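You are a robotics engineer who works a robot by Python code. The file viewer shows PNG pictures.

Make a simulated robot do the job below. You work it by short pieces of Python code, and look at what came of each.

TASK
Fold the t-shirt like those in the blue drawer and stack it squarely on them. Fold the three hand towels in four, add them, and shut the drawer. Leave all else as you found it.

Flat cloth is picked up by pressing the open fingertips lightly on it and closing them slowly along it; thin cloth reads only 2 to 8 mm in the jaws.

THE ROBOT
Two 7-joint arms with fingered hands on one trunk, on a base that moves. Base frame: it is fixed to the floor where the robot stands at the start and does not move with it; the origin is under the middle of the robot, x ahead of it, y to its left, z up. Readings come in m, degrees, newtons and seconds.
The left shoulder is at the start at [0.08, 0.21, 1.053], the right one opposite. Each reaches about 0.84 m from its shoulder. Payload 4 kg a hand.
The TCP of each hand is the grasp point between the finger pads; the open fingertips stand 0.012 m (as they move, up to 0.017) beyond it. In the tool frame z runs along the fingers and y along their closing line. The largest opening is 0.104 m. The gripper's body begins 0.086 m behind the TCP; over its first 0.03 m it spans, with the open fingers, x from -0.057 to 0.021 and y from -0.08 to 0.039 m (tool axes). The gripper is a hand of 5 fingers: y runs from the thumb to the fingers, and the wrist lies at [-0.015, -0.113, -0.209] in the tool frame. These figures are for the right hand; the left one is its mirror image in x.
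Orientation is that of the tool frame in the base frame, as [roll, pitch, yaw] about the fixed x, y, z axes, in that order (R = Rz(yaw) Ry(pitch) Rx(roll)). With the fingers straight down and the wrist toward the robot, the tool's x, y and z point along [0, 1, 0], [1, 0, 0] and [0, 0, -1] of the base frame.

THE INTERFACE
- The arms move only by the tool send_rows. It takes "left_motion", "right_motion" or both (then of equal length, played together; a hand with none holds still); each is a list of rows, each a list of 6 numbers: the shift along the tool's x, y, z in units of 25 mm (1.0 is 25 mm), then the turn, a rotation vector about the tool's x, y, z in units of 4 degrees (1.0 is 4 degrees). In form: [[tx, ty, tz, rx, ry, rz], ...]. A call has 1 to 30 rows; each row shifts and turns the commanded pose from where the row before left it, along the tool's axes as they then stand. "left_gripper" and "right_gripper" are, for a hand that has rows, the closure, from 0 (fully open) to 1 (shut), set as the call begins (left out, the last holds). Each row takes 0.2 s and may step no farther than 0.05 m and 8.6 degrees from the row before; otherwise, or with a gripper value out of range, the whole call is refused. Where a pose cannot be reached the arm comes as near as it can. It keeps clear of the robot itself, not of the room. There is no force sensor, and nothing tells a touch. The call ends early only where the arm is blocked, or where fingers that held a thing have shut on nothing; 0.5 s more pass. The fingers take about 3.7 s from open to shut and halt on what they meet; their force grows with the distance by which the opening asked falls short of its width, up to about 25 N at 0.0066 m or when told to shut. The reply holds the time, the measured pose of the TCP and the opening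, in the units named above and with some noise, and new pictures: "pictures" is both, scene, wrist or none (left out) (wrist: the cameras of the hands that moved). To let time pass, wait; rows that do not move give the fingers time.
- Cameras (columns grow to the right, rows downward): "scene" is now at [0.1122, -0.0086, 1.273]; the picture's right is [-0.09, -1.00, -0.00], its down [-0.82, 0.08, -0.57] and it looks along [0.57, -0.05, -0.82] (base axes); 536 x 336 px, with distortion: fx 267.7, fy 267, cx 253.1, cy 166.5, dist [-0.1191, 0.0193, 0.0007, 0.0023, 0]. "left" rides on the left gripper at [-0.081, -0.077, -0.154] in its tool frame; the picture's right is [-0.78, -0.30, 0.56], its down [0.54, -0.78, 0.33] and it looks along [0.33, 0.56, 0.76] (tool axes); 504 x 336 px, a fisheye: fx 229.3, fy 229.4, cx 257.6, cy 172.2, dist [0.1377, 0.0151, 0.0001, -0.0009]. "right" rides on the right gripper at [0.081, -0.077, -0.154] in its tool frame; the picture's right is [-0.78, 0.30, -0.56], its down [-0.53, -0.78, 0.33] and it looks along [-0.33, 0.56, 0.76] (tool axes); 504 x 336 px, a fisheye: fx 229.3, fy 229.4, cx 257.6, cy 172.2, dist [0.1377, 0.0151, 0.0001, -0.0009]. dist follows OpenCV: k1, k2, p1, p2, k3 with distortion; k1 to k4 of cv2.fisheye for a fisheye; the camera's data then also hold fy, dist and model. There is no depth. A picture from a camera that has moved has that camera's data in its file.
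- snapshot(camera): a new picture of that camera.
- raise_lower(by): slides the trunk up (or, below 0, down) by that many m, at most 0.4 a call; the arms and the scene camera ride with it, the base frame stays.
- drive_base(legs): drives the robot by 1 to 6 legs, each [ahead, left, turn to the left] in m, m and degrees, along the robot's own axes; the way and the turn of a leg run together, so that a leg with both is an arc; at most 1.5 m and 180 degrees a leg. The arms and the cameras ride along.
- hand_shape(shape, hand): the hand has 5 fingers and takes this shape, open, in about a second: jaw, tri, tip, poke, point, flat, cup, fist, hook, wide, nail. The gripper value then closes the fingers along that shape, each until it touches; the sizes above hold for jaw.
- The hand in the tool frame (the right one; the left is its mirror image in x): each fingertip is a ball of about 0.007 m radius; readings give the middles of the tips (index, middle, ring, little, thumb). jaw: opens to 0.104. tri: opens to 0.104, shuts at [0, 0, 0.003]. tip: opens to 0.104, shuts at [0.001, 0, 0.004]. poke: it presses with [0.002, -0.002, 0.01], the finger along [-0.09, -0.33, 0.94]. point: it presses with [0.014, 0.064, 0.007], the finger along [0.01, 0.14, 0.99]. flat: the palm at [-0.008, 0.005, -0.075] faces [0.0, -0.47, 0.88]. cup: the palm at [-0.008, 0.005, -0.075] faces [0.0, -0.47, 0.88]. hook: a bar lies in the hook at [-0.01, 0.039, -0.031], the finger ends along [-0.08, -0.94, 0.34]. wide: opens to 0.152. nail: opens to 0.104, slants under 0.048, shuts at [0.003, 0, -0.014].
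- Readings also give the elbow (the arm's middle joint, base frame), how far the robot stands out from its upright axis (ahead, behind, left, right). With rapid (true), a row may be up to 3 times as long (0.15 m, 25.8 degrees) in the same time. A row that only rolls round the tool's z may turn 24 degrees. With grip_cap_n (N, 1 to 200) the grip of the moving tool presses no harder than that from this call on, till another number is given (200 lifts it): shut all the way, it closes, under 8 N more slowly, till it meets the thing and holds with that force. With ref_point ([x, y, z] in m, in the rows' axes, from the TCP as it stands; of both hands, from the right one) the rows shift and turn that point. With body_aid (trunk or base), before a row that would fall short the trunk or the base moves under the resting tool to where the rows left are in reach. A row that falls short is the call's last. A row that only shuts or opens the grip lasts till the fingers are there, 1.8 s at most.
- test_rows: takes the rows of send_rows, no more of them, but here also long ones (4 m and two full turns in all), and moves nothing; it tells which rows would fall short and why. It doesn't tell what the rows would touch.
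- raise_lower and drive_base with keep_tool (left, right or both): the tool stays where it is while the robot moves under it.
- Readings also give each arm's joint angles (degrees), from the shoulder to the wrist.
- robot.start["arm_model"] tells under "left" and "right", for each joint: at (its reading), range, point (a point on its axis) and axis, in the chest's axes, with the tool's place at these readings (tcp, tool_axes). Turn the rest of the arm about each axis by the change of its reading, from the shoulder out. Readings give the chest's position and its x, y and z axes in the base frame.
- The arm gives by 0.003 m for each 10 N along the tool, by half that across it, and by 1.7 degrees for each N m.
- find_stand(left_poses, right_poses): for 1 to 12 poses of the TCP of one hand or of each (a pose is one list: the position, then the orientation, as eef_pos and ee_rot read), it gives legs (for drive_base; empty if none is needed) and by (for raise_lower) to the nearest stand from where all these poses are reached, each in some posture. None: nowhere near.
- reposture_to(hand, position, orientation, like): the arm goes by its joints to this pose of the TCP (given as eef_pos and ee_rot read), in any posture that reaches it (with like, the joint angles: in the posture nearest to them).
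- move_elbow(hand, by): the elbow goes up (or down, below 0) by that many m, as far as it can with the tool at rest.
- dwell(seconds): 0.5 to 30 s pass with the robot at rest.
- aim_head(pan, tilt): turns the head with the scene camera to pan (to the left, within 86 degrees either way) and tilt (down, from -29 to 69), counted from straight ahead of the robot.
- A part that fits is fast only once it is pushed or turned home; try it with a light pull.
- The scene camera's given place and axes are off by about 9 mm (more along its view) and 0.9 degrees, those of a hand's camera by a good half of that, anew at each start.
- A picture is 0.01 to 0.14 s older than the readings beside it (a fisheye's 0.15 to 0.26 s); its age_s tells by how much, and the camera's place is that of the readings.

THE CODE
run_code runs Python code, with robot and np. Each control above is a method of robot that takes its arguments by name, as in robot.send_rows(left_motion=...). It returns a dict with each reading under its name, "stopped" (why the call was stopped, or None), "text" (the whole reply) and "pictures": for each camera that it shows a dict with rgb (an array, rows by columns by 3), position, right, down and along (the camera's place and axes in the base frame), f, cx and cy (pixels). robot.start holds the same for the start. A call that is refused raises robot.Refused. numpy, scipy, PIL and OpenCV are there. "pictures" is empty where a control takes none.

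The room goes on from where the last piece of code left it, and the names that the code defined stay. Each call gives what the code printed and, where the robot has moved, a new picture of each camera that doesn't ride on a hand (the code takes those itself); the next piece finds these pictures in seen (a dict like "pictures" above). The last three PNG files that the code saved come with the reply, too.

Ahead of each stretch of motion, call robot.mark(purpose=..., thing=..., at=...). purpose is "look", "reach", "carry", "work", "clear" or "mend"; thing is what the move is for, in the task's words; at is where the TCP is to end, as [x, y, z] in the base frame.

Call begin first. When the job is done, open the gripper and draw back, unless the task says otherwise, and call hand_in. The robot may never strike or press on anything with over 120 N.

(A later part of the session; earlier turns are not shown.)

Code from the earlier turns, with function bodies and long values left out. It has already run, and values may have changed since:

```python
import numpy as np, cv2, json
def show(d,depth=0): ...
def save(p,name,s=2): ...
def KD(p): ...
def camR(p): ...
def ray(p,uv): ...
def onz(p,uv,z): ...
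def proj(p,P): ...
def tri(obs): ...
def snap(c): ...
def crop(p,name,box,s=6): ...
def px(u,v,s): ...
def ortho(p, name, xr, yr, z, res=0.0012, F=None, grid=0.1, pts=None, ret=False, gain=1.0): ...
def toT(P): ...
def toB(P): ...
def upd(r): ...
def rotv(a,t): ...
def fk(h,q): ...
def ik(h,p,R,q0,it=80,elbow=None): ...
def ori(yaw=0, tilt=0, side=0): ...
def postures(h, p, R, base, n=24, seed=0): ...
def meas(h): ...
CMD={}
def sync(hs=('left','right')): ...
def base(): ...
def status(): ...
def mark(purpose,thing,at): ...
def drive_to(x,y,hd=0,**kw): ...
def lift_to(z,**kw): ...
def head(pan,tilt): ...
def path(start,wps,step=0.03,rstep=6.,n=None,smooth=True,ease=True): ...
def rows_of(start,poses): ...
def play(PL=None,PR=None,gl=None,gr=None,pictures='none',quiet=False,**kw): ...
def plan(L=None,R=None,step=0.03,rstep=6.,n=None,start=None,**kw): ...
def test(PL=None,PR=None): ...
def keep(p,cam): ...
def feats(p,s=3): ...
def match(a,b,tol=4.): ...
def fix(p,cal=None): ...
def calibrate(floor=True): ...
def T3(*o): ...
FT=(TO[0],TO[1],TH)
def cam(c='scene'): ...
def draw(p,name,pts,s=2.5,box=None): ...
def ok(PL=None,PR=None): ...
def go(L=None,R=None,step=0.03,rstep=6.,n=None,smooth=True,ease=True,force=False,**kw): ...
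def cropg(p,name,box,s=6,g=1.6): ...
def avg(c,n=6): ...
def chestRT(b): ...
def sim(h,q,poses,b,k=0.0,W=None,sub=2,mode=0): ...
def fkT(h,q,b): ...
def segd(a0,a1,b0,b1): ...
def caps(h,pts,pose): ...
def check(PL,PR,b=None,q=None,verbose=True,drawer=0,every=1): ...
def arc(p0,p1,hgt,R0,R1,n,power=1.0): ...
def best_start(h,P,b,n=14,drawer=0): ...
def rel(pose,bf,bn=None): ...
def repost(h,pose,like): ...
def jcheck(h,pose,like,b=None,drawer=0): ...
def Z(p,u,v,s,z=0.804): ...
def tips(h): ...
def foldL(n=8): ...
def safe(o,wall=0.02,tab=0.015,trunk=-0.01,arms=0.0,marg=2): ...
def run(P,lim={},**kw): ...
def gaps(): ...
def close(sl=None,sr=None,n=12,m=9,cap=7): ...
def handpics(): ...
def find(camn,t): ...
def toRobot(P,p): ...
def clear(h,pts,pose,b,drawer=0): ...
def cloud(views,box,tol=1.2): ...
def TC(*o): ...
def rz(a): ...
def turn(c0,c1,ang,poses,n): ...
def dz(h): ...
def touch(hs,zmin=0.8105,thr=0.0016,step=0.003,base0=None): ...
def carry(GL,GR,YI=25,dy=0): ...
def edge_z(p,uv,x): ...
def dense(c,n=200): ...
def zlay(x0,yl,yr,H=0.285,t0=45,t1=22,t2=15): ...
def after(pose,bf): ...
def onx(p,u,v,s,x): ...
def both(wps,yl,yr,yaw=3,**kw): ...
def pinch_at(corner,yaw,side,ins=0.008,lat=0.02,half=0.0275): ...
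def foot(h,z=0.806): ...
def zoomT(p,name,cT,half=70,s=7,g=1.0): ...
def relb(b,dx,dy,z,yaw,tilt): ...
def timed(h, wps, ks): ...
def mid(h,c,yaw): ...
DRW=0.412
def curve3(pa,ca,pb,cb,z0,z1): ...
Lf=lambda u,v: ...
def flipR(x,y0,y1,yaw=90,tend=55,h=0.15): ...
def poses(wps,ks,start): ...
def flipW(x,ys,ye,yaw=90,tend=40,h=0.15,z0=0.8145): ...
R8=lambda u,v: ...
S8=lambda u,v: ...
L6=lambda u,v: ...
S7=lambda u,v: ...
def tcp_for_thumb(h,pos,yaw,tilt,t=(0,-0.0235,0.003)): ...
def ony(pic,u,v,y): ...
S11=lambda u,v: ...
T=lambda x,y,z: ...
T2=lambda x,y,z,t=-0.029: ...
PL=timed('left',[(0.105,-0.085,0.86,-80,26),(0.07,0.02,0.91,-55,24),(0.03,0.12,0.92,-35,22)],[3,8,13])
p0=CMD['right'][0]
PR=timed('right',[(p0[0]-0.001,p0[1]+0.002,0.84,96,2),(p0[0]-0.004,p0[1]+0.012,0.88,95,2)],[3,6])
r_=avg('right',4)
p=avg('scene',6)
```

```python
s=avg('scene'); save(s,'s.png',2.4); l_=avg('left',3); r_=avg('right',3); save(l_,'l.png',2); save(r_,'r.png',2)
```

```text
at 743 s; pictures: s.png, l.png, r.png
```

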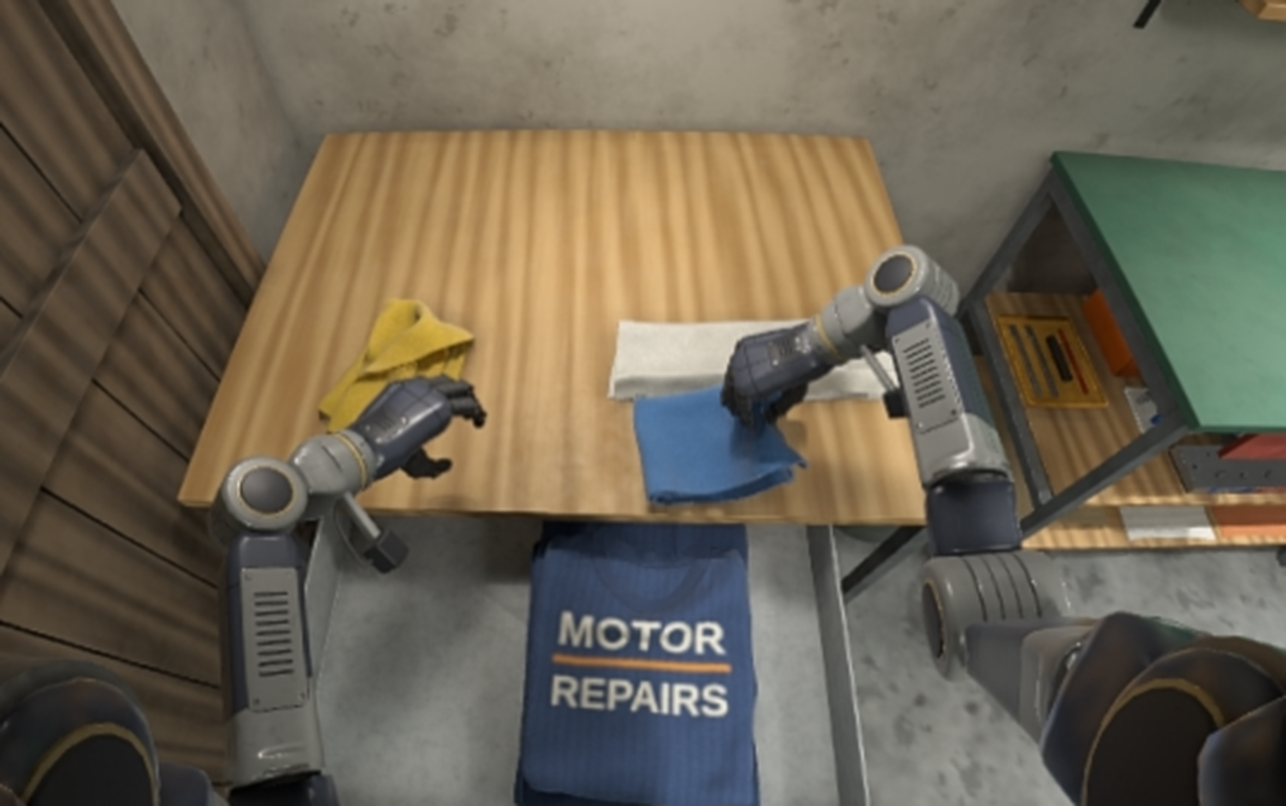

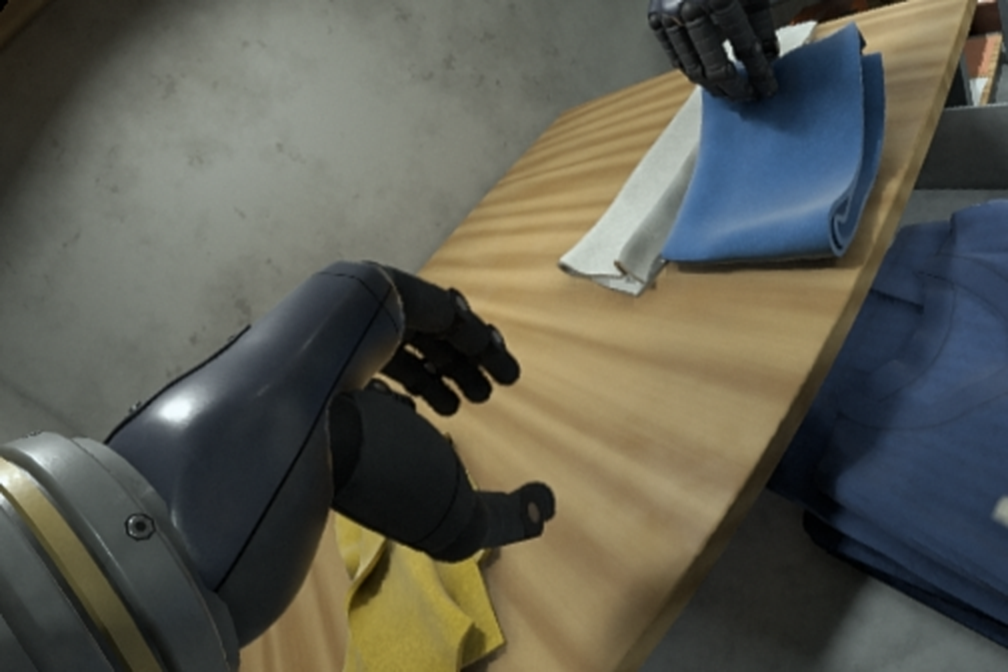

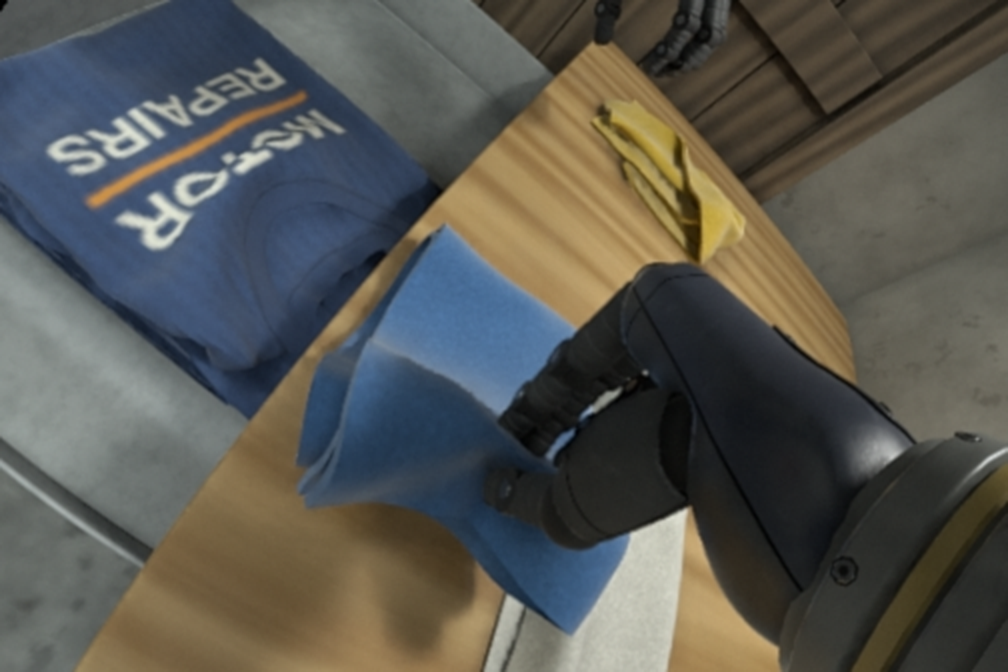

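```python
mark('carry','blue hand towel',(-0.24,0.2,0.70))
PR=timed('right',[(0.088,-0.175,0.925,95,2),(0.088,-0.14,0.965,92,2)],[4,8])
run((None,PR),lim=dict(drawer=DRW,marg=0))
s=avg('scene',3); l_=avg('left',3); r_=avg('right',3); cropg(s,'s.png',(220,90,400,240),5,1.3); cropg(l_,'l.png',(280,0,504,170),4.5,1.4); save(r_,'r.png',2); gaps()
```

```text
left {'err': 0.0, 'wall': 0.285, 'tab': 0.147, 'trunk': 0.107, 'marg': 44, 'dq': 0, 'q': [4, -11, 13, 103, 54, -60, -66], 'elb': [-0.399, 0.149, 1.039]}
right {'err': 0.0, 'wall': 0.607, 'tab': 0.129, 'trunk': 0.211, 'marg': 19, 'dq': 3, 'q': [18, 36, -29, 73, 56, -96, -74], 'elb': [-0.172, -0.319, 1.076]}
arms 0.201
left gap idx/mid-thumb 0.0595 0.0601 dz 0.0009 | right gap idx/mid-thumb 0.0256 0.0261 dz 0.0002 |
at 745 s; pictures: scene, s.png, l.png, r.png
```

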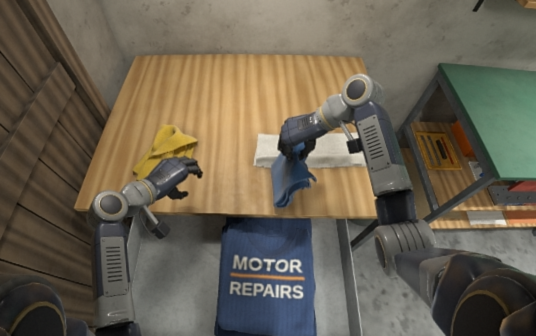

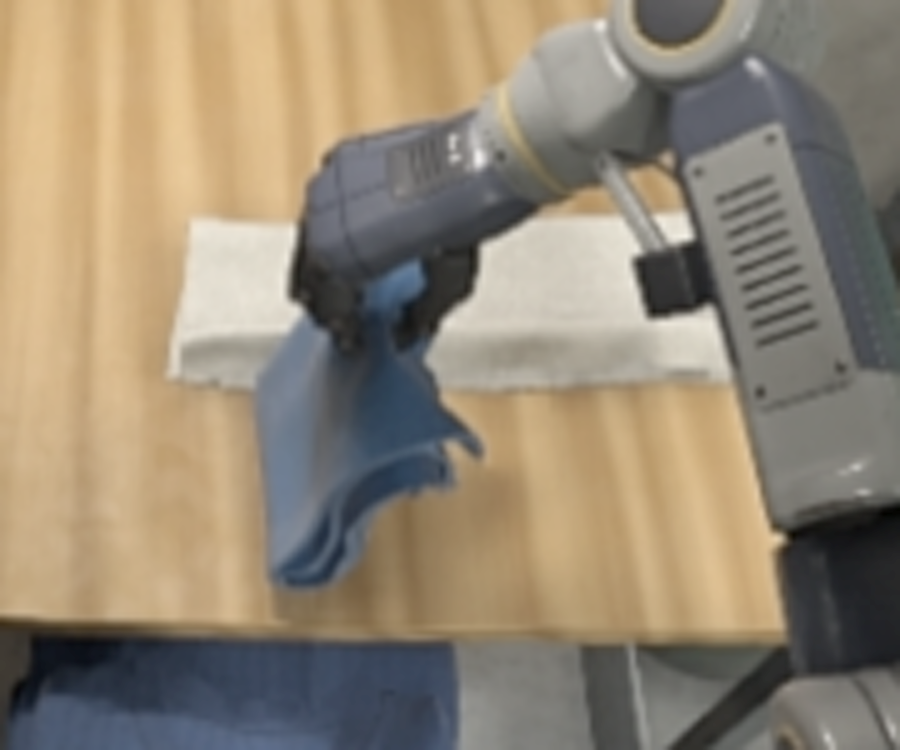

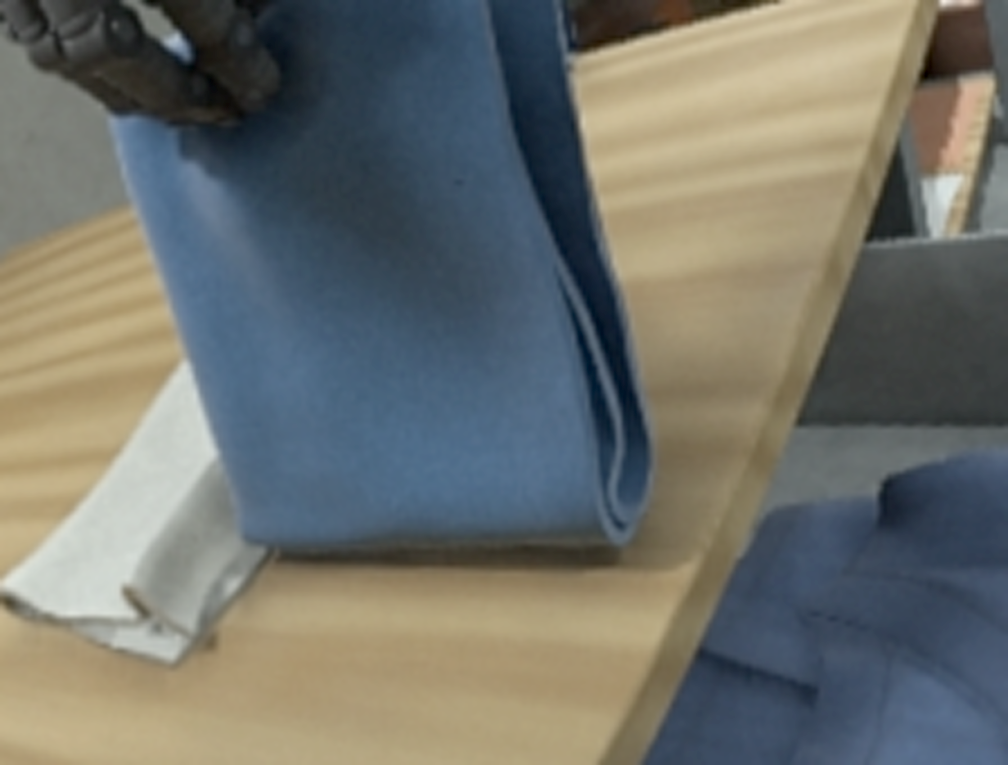

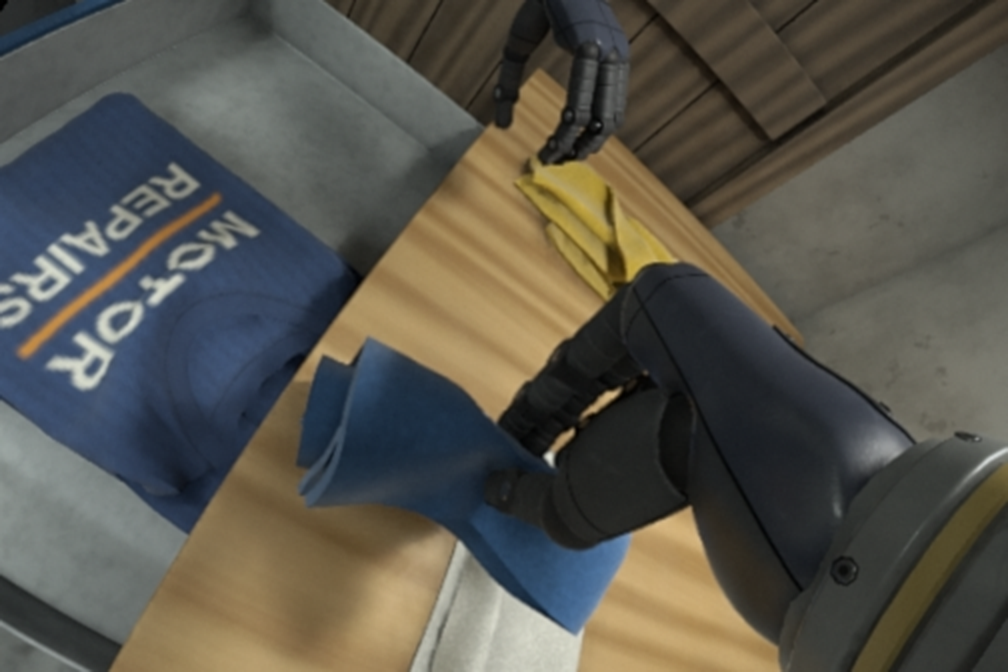

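```python
BF=np.array([-0.737,0.138,0,1.22])
b0=base()
def now(x,y,z,bf=BF):
    b=base(); return (x-bf[0]+b[0], y-bf[1]+b[1], z-bf[3]+b[3])
pr=now(-0.085,0.2,0.915); pl=now(-0.34,0.43,0.93); print(pr,pl)
PR=timed('right',[(0.12,-0.10,1.012,75,2),(*pr,8,3)],[5,18])
PL=timed('left',[(*pl,-50,15)],[12]); PL+= [PL[-1]]*(len(PR)-len(PL))
o=check(PL,PR,drawer=DRW); print(ok(PL,PR))
q={h:o[h]['q'] for h in('left','right')}
LAY=poses([(-0.08,0.2,0.835,8,3),(-0.11,0.2,0.795,8,3),(-0.18,0.2,0.745,8,3),(-0.235,0.2,0.695,8,3)],[5,8,13,18],[-0.085,0.2,0.915,8,3])
o2=check(None,LAY,b=BF,q=q,drawer=DRW)
```

```text
(np.float64(0.25092877504891314), np.float64(0.01051829612628881), np.float64(1.0243)) (np.float64(-0.004071224951086916), np.float64(0.24051829612628878), np.float64(1.0393))
left {'err': 0.0, 'wall': 0.144, 'tab': 0.155, 'trunk': 0.112, 'marg': 1, 'dq': 16, 'q': [35, 17, 10, 105, 55, -114, -67], 'elb': [-0.265, 0.197, 1.037]}
right {'err': 0.0, 'wall': 0.467, 'tab': 0.214, 'trunk': 0.193, 'marg': 19, 'dq': 8, 'q': [-16, 55, -27, 52, 2, -68, 31], 'elb': [-0.094, -0.203, 1.143]}
arms 0.177
True
left {'err': 0.0, 'wall': -0.044, 'tab': 0.19, 'trunk': 0.182, 'marg': 1, 'dq': 0, 'q': [36, 17, 10, 105, 55, -114, -67], 'elb': [-0.6, 0.386, 0.928]}
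right {'err': 0.0, 'wall': 0.278, 'tab': 0.064, 'trunk': 0.171, 'marg': 39, 'dq': 3, 'q': [-18, 23, -33, 59, -19, -50, 53], 'elb': [-0.559, -0.05, 0.938]}
arms 0.125
at 745 s; pictures: scene
```

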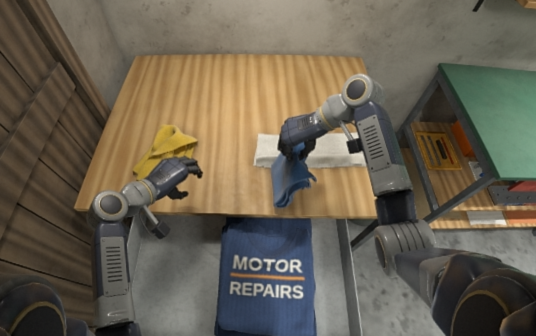

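```python
for c in [(-0.30,0.41,0.92,-8,28),(-0.28,0.41,0.90,-15,28),(-0.30,0.42,0.88,-5,22)]:
    pl=now(*c[:3])
    PL=timed('left',[(*pl,c[3],c[4])],[12]); PL+= [PL[-1]]*(len(PR)-len(PL))
    o=check(PL,PR,drawer=DRW)
    q={h:o[h]['q'] for h in('left','right')}
    o2=check(None,LAY,b=BF,q=q,drawer=DRW); print()
```

```text
left {'err': 0.0, 'wall': 0.257, 'tab': 0.153, 'trunk': 0.093, 'marg': 25, 'dq': 2, 'q': [11, -12, 18, 122, 43, -57, -41], 'elb': [-0.403, 0.137, 1.04]}
right {'err': 0.0, 'wall': 0.467, 'tab': 0.214, 'trunk': 0.193, 'marg': 19, 'dq': 8, 'q': [-16, 55, -27, 52, 2, -68, 31], 'elb': [-0.094, -0.203, 1.143]}
arms 0.162
left {'err': 0.0, 'wall': 0.068, 'tab': 0.189, 'trunk': 0.095, 'marg': 25, 'dq': 0, 'q': [11, -12, 18, 122, 43, -57, -41], 'elb': [-0.739, 0.326, 0.931]}
right {'err': 0.0, 'wall': 0.278, 'tab': 0.064, 'trunk': 0.171, 'marg': 39, 'dq': 3, 'q': [-18, 23, -33, 59, -19, -50, 53], 'elb': [-0.559, -0.05, 0.938]}
arms 0.105

left {'err': 0.0, 'wall': 0.234, 'tab': 0.151, 'trunk': 0.107, 'marg': 34, 'dq': 1, 'q': [11, -6, 21, 113, 50, -61, -51], 'elb': [-0.373, 0.142, 1.033]}
right {'err': 0.0, 'wall': 0.467, 'tab': 0.214, 'trunk': 0.193, 'marg': 19, 'dq': 8, 'q': [-16, 55, -27, 52, 2, -68, 31], 'elb': [-0.094, -0.203, 1.143]}
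arms 0.159
left {'err': 0.0, 'wall': 0.045, 'tab': 0.178, 'trunk': 0.119, 'marg': 34, 'dq': 0, 'q': [11, -6, 21, 113, 50, -61, -51], 'elb': [-0.709, 0.332, 0.924]}
right {'err': 0.0, 'wall': 0.278, 'tab': 0.064, 'trunk': 0.171, 'marg': 39, 'dq': 3, 'q': [-18, 23, -33, 59, -19, -50, 53], 'elb': [-0.559, -0.05, 0.938]}
arms 0.097

left {'err': 0.0, 'wall': 0.259, 'tab': 0.15, 'trunk': 0.096, 'marg': 30, 'dq': 3, 'q': [11, -12, 16, 117, 36, -55, -37], 'elb': [-0.401, 0.139, 1.04]}
right {'err': 0.0, 'wall': 0.467, 'tab': 0.214, 'trunk': 0.193, 'marg': 19, 'dq': 8, 'q': [-16, 55, -27, 52, 2, -68, 31], 'elb': [-0.094, -0.203, 1.143]}
arms 0.181
left {'err': 0.0, 'wall': 0.07, 'tab': 0.161, 'trunk': 0.098, 'marg': 30, 'dq': 0, 'q': [11, -12, 16, 117, 36, -55, -37], 'elb': [-0.736, 0.328, 0.93]}
right {'err': 0.0, 'wall': 0.278, 'tab': 0.064, 'trunk': 0.171, 'marg': 39, 'dq': 3, 'q': [-18, 23, -33, 59, -19, -50, 53], 'elb': [-0.559, -0.05, 0.938]}
arms 0.107
at 745 s; pictures: none, as the robot has not moved
```

```python
pl=now(-0.30,0.41,0.91)
PL=timed('left',[(*pl,-7,26)],[12]); PL+= [PL[-1]]*(len(PR)-len(PL))
run((PL,PR),lim=dict(drawer=DRW,marg=0))
s=avg('scene',3); cropg(s,'s.png',(170,40,360,220),4.5,1.3); r_=avg('right',3); save(r_,'r.png',2); gaps(); status()
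```

```text
left {'err': 0.0, 'wall': 0.261, 'tab': 0.152, 'trunk': 0.094, 'marg': 26, 'dq': 3, 'q': [11, -12, 17, 121, 40, -56, -38], 'elb': [-0.403, 0.138, 1.04]}
right {'err': 0.0, 'wall': 0.467, 'tab': 0.214, 'trunk': 0.193, 'marg': 19, 'dq': 8, 'q': [-16, 55, -27, 52, 2, -68, 31], 'elb': [-0.094, -0.203, 1.143]}
arms 0.164
left gap idx/mid-thumb 0.0595 0.0601 dz 0.0006 | right gap idx/mid-thumb 0.0203 0.0244 dz -0.0007 | 
t 749.3 base [-0.401 -0.051  0.1    1.329] stands [0.7, 0.27, 0.36, 0.29]
left [0.0361 0.2201 1.0199] z [ 0.43 -0.05 -0.9 ] y [ 0.89 -0.11  0.44] w 0.0443 err [ 0.0002 -0.0004  0.0006] q [11, -12, 16, 122, 39, -56, -38] elb [-0.41  0.14  1.04]
right [0.251  0.0099 1.0236] z [ 0.05  0.01 -1.  ] y [0.99 0.14 0.05] w 0.0 err [ 0.0001 -0.0006 -0.0007] q [-17, 54, -24, 53, 0, -68, 30] elb [-0.1  -0.2   1.14]
at 750 s; pictures: scene, s.png, r.png
```

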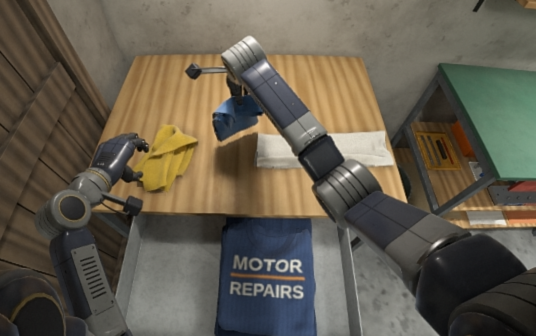

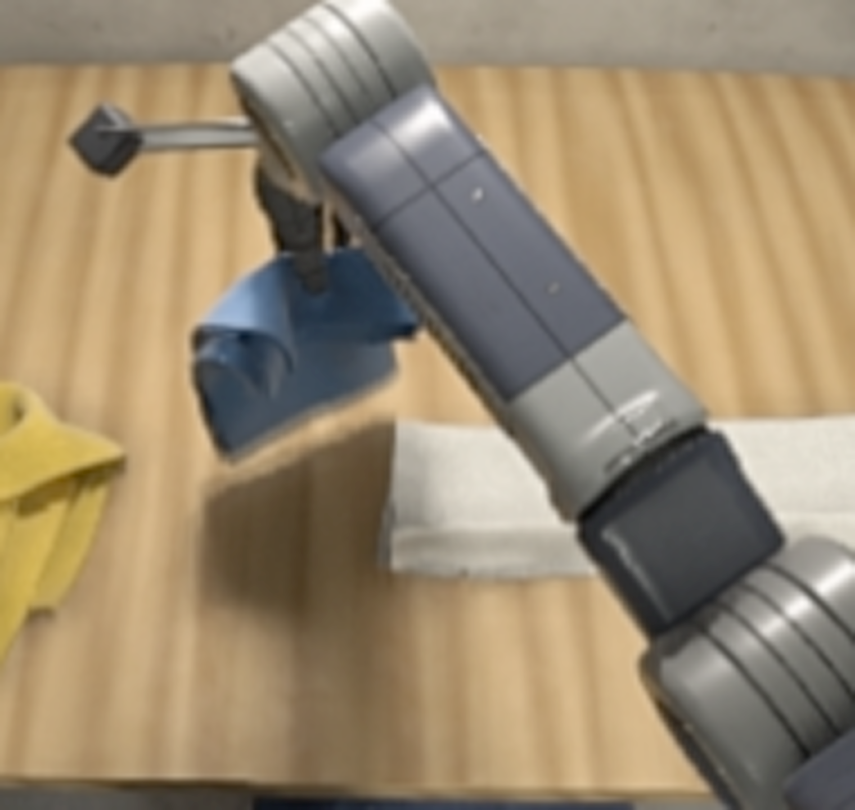

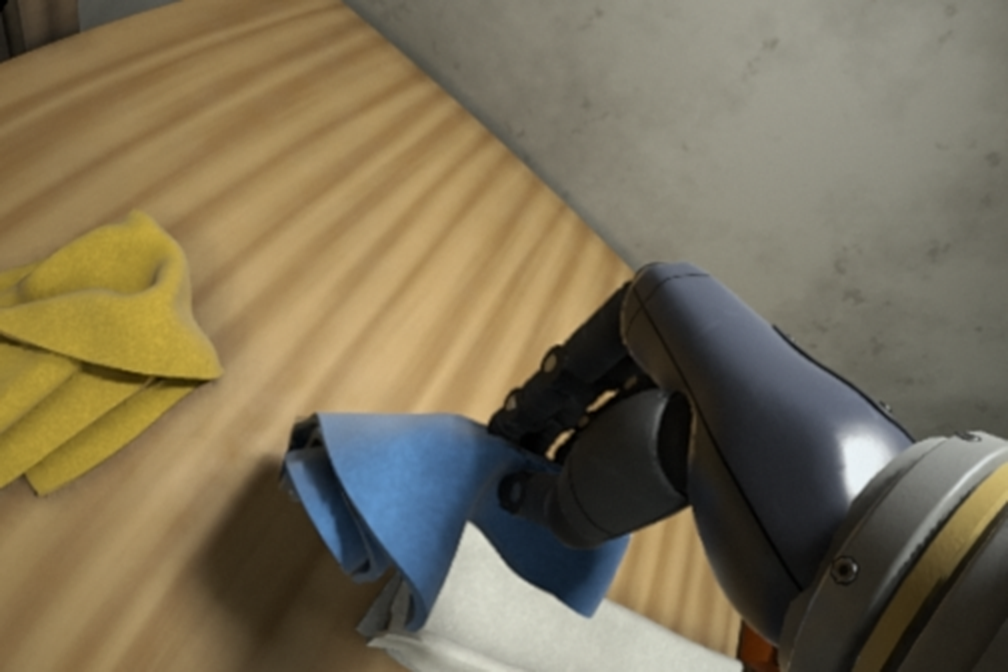

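```python
r=drive_to(-0.737,0.138,0); status(); gaps()
s=avg('scene',3); save(s,'s.png',2.4); r_=avg('right',3); save(r_,'r.png',2); l_=avg('left',3); save(l_,'l.png',2)
```

```text
t 754.4 base [-0.735  0.14   0.1    1.329] stands [0.7, 0.27, 0.36, 0.29]
left [-0.2971  0.4104  1.0201] z [ 0.43 -0.05 -0.9 ] y [ 0.89 -0.11  0.44] w 0.0443 err [0. 0. 0.] q [11, -12, 16, 122, 39, -56, -38] elb [-0.74  0.33  1.04]
right [-0.0826  0.1998  1.0238] z [ 0.05  0.01 -1.  ] y [0.99 0.14 0.05] w 0.0 err [0. 0. 0.] q [-17, 54, -24, 53, 0, -68, 30] elb [-0.43 -0.01  1.14]
left gap idx/mid-thumb 0.0595 0.0601 dz 0.0 | right gap idx/mid-thumb 0.0203 0.0244 dz 0.0 |
at 756 s; pictures: scene, s.png, r.png, l.png
```

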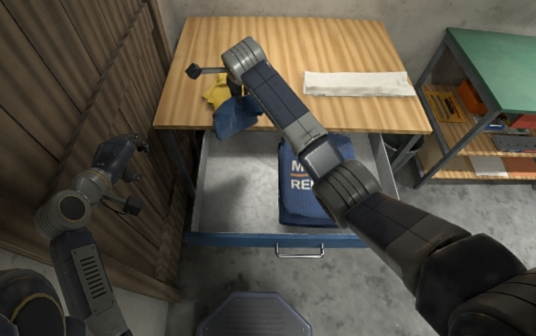

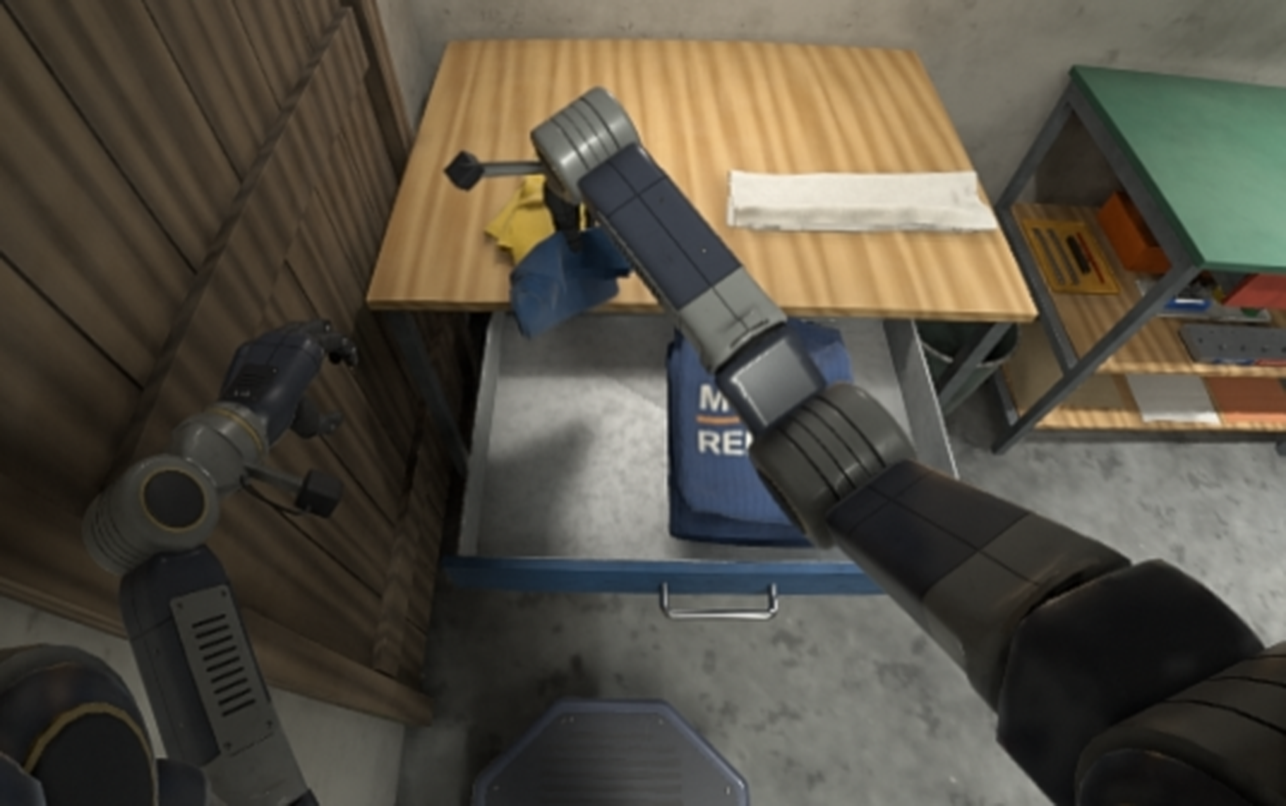

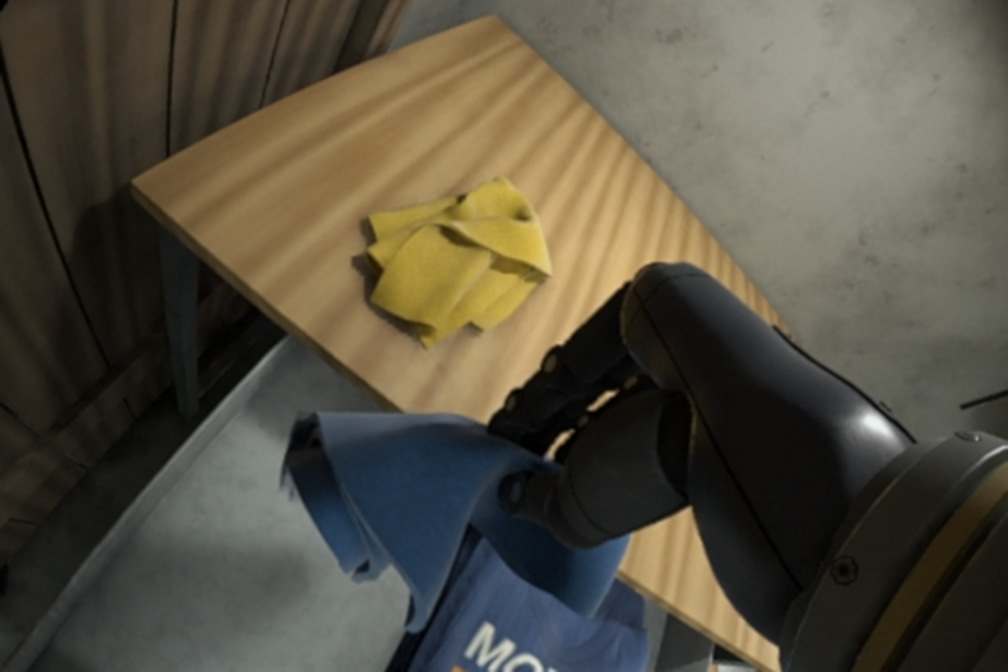

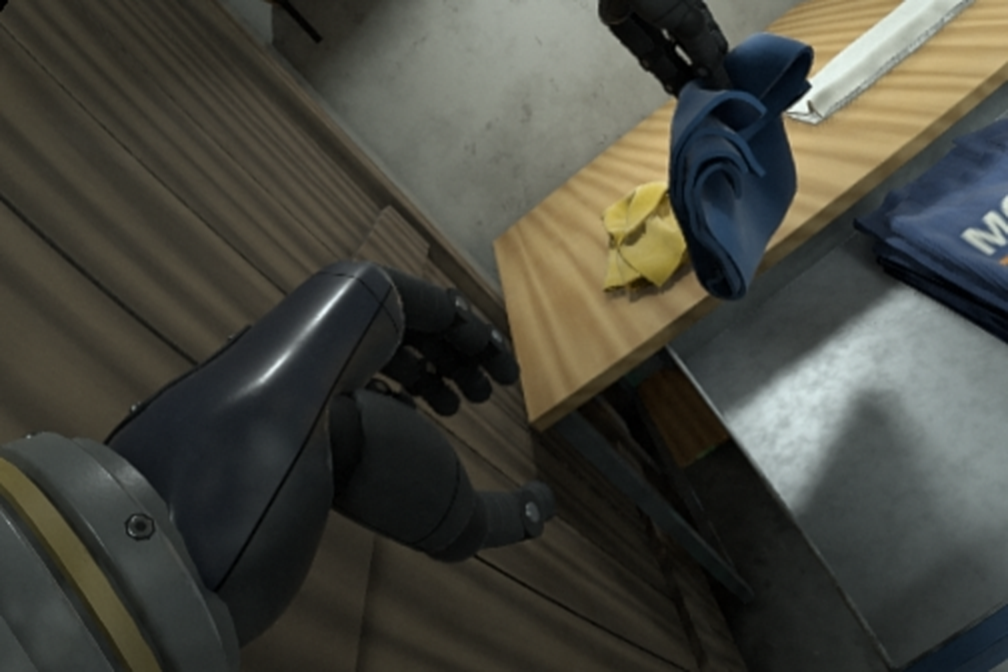

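```python
l_=avg('left',6); r_=avg('right',6); s=avg('scene',6)
cropg(l_,'l.png',(290,0,430,165),6,1.8); cropg(r_,'r.png',(130,190,330,330),5,1.8); cropg(s,'s.png',(195,75,285,150),10,1.8)
```

```text
at 756 s; pictures: l.png, r.png, s.png
```

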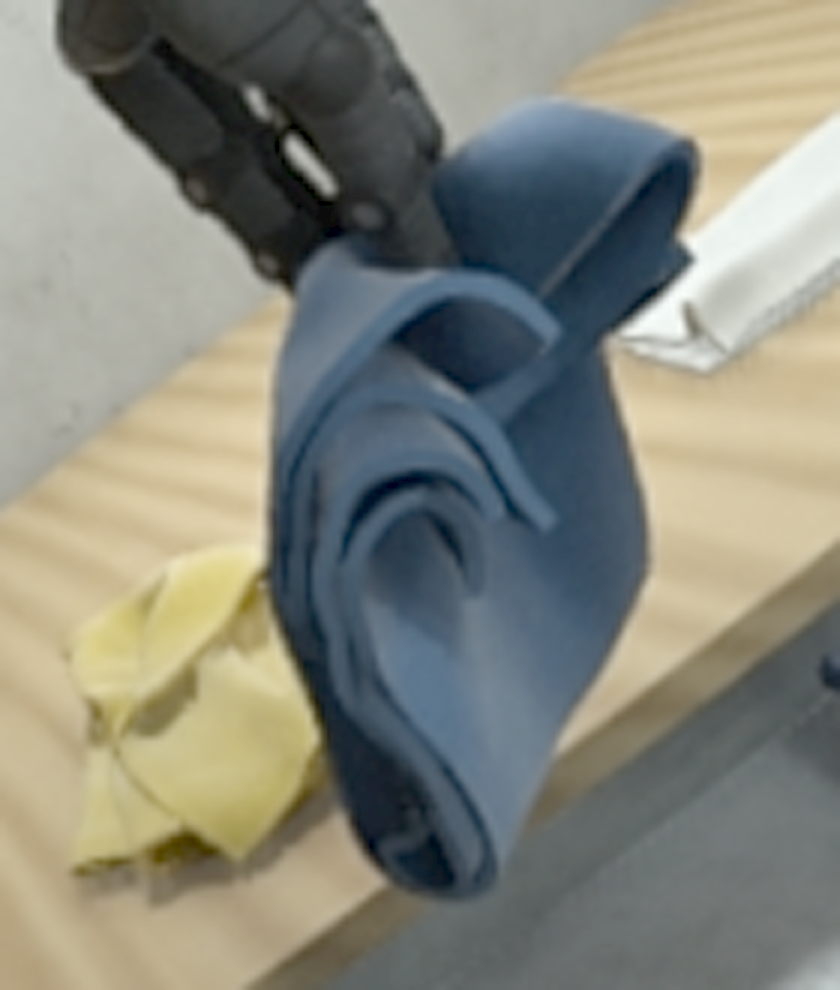

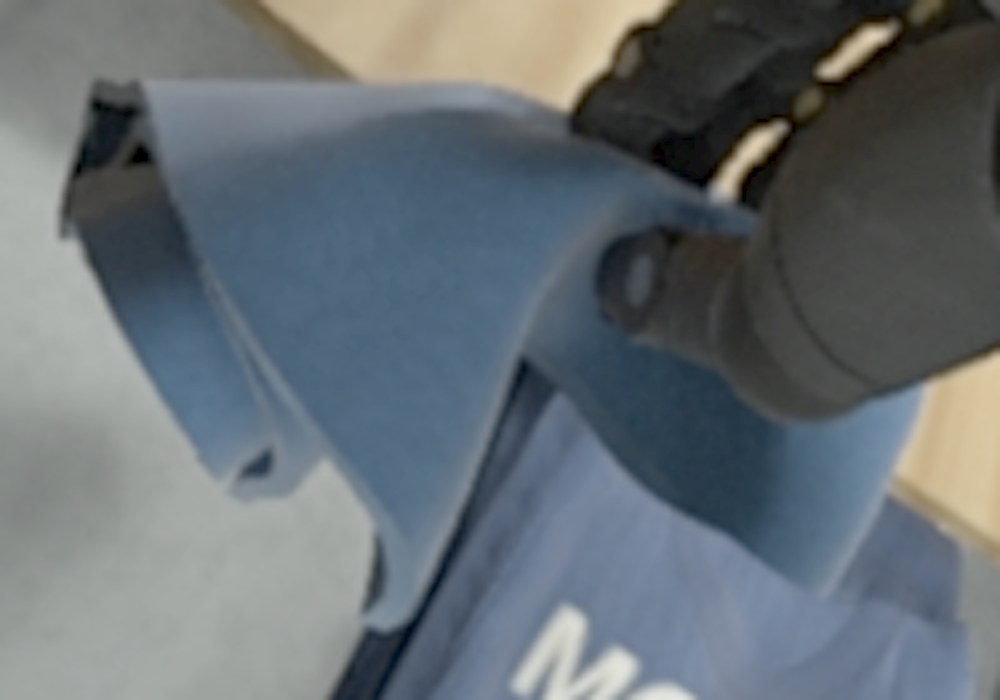

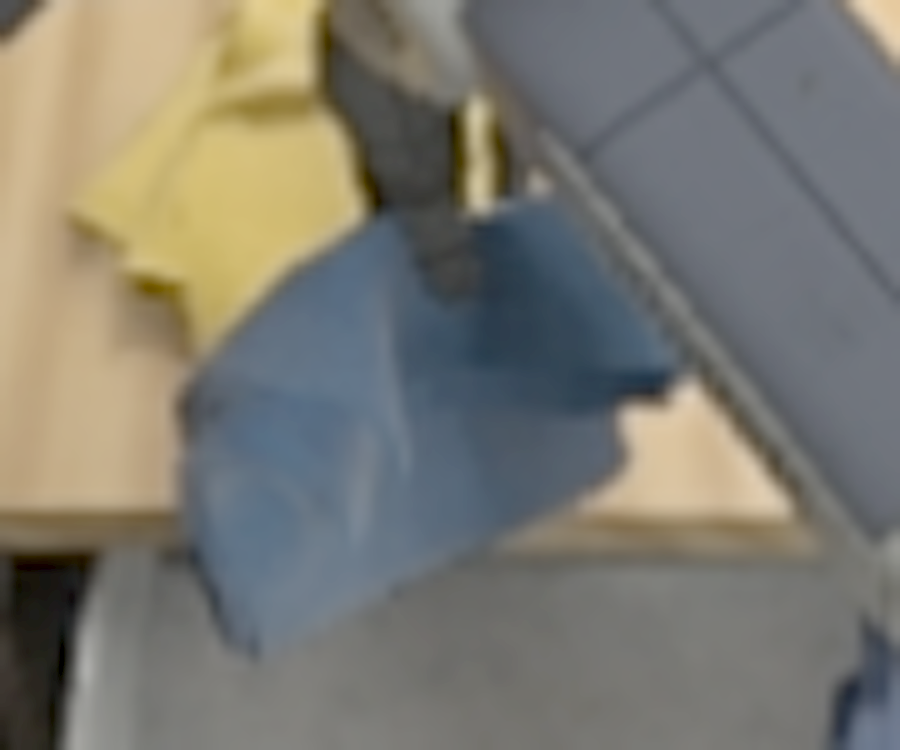

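```python
def c2(box0,s_,u,v): return (box0[0]+(u+.5)/s_-.5, box0[1]+(v+.5)/s_-.5)
def TT(*o):
    X,e=tri([(p,np.array(uv,float)) for p,uv in o]); return toT(X).round(3),np.round(e,4)
print('loop left',TT((s,c2((195,75),10,250,655)),(l_,c2((290,0),6,440,895))))
print('loop right',TT((s,c2((195,75),10,622,470)),(l_,c2((290,0),6,648,575))))
print('top corner L',TT((r_,c2((130,190),5,415,625)),(l_,c2((290,0),6,555,335))))
print('right corner',TT((r_,c2((130,190),5,825,595)),(l_,c2((290,0),6,697,155)),(s,c2((195,75),10,675,365))))
print('3rd corner L',TT((r_,c2((130,190),5,235,490)),(l_,c2((290,0),6,500,515))))
```

```text
loop left (array([-0.106,  0.261,  0.858]), array([[-0.9, -1.1],
       [ 2.5,  0.6]]))
loop right (array([-0.047,  0.139,  0.872]), array([[ 0.4,  0.7],
       [-1.3, -0.3]]))
top corner L (array([-0.165,  0.192,  1.008]), array([[-2. , -2. ],
       [ 1.1, -1.3]]))
right corner (array([-0.13 ,  0.124,  1.011]), array([[-2.8, -0.5],
       [-1.9, -1.4],
       [ 1. ,  0.6]]))
3rd corner L (array([-0.158,  0.219,  0.978]), array([[-1.9, -2.1],
       [ 1.4, -1.2]]))
at 756 s; pictures: none, as the robot has not moved
```

```python
lift_to(1.22)
PR=timed('right',[(-0.075,0.2,0.84,-8,2),(-0.11,0.2,0.805,-8,1),(-0.175,0.2,0.77,-4,0),(-0.25,0.2,0.745,0,0)],[5,8,13,19])
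run((None,PR),lim=dict(drawer=DRW,marg=0))
l_=avg('left',5); r_=avg('right',5); s=avg('scene',5); gaps()
save(l_,'l.png',2); cropg(r_,'r.png',(100,130,360,336),4,1.6); cropg(s,'s.png',(170,110,330,260),6,1.6)
```

```text
left {'err': 0.0, 'wall': 0.072, 'tab': 0.185, 'trunk': 0.095, 'marg': 25, 'dq': 0, 'q': [11, -12, 16, 122, 39, -56, -38], 'elb': [-0.738, 0.329, 0.931]}
right {'err': 0.0, 'wall': 0.254, 'tab': 0.091, 'trunk': 0.169, 'marg': 32, 'dq': 7, 'q': [-21, 23, -30, 69, -18, -66, 55], 'elb': [-0.559, -0.043, 0.937]}
arms 0.083
left gap idx/mid-thumb 0.0595 0.0601 dz -0.0009 | right gap idx/mid-thumb 0.0203 0.0244 dz -0.0003 |
at 763 s; pictures: scene, l.png, r.png, s.png
```

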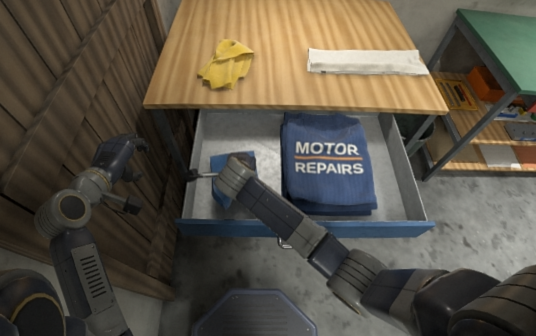

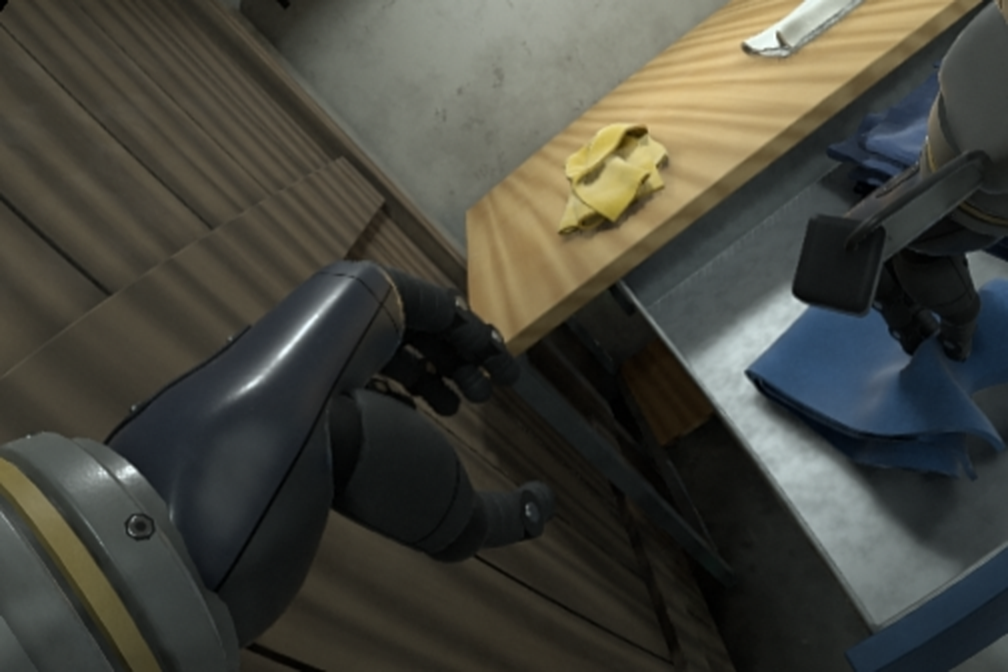

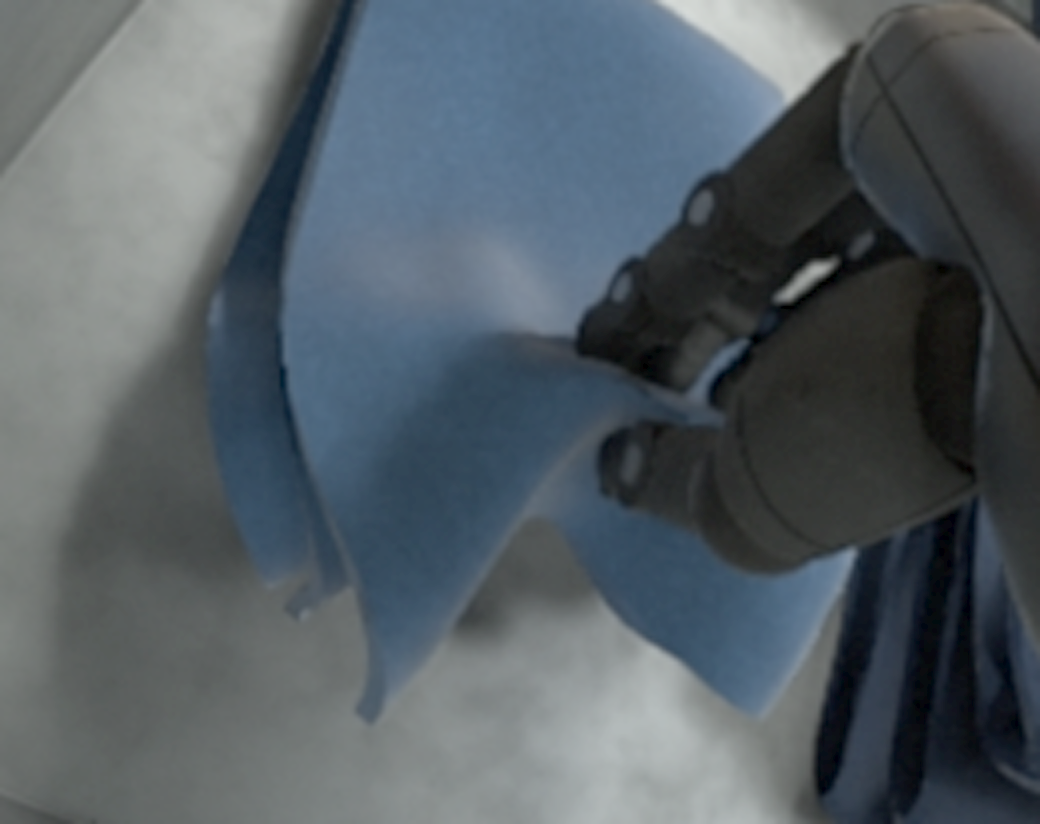

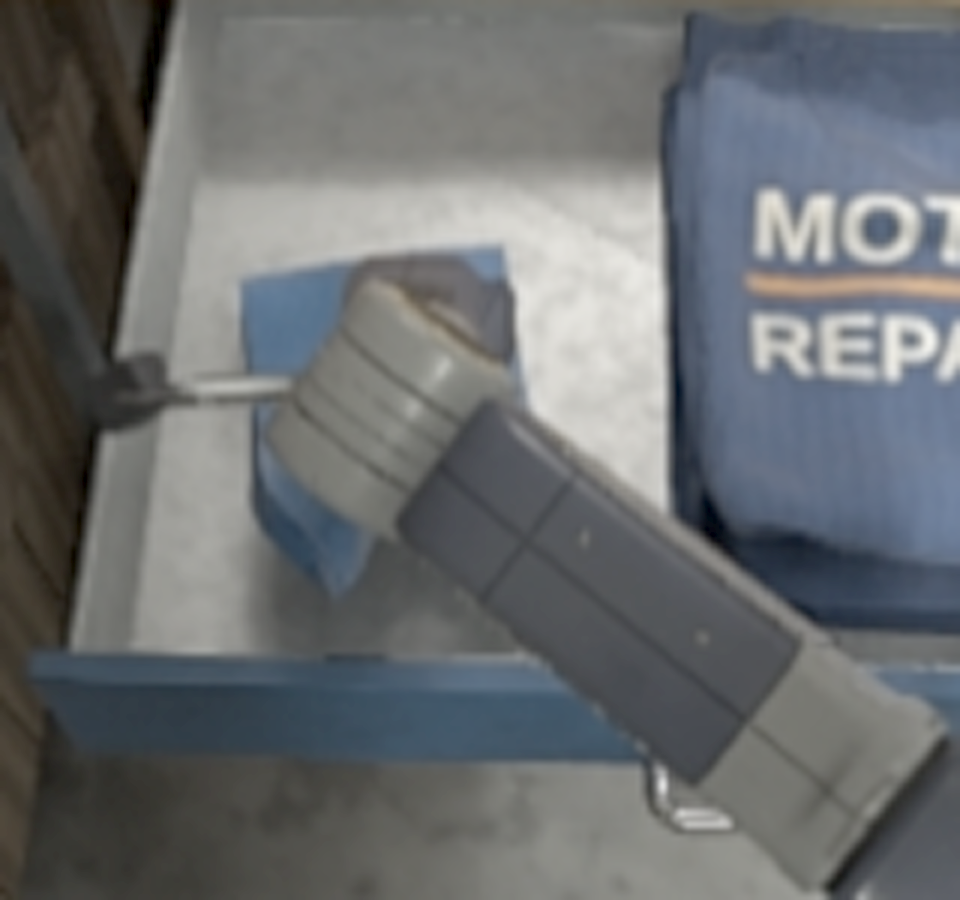

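```python
cropg(l_,'l.png',(360,125,504,260),7,2.0)
print(Z(s,243+170*6,282+110*6,6,0.68),Z(s,502+170*6,246+110*6,6,0.68))
```

```text
[-0.1289  0.2962  0.68  ] [-0.1031  0.1506  0.68  ]
at 763 s; pictures: l.png
```

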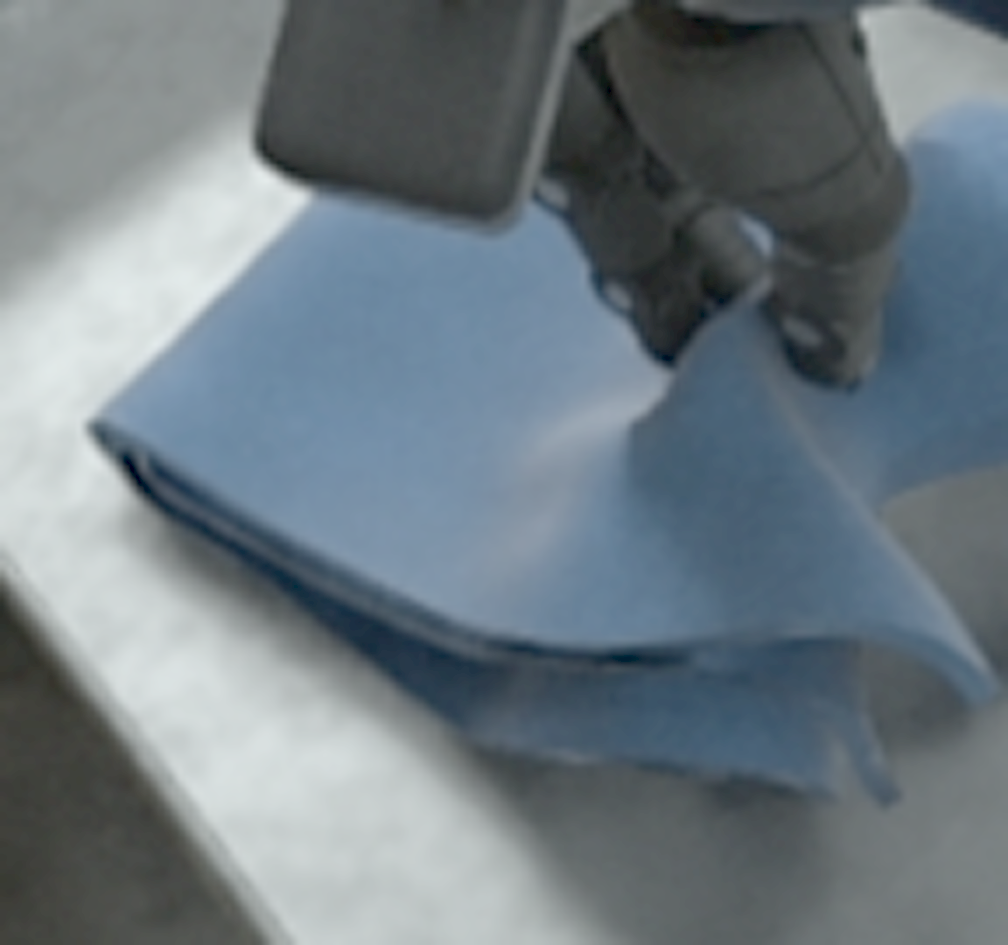

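```python
PR=timed('right',[(-0.266,0.204,0.722,-1,-3),(-0.258,0.204,0.698,0,1)],[4,9])
run((None,PR),lim=dict(drawer=DRW,marg=0,tab=0.02)); gaps()
l_=avg('left',5); r_=avg('right',5)
cropg(l_,'l.png',(360,135,504,270),7,2.0); cropg(r_,'r.png',(100,130,360,336),4,1.6)
```

```text
left {'err': 0.0, 'wall': 0.072, 'tab': 0.184, 'trunk': 0.096, 'marg': 26, 'dq': 0, 'q': [11, -12, 16, 121, 39, -56, -38], 'elb': [-0.737, 0.329, 0.931]}
right {'err': 0.0, 'wall': 0.26, 'tab': 0.053, 'trunk': 0.166, 'marg': 48, 'dq': 2, 'q': [-23, 22, -30, 61, -23, -58, 62], 'elb': [-0.566, -0.041, 0.935]}
arms 0.091
left gap idx/mid-thumb 0.0595 0.0601 dz -0.0006 | right gap idx/mid-thumb 0.0206 0.0231 dz 0.0058 |
at 765 s; pictures: scene, l.png, r.png
```

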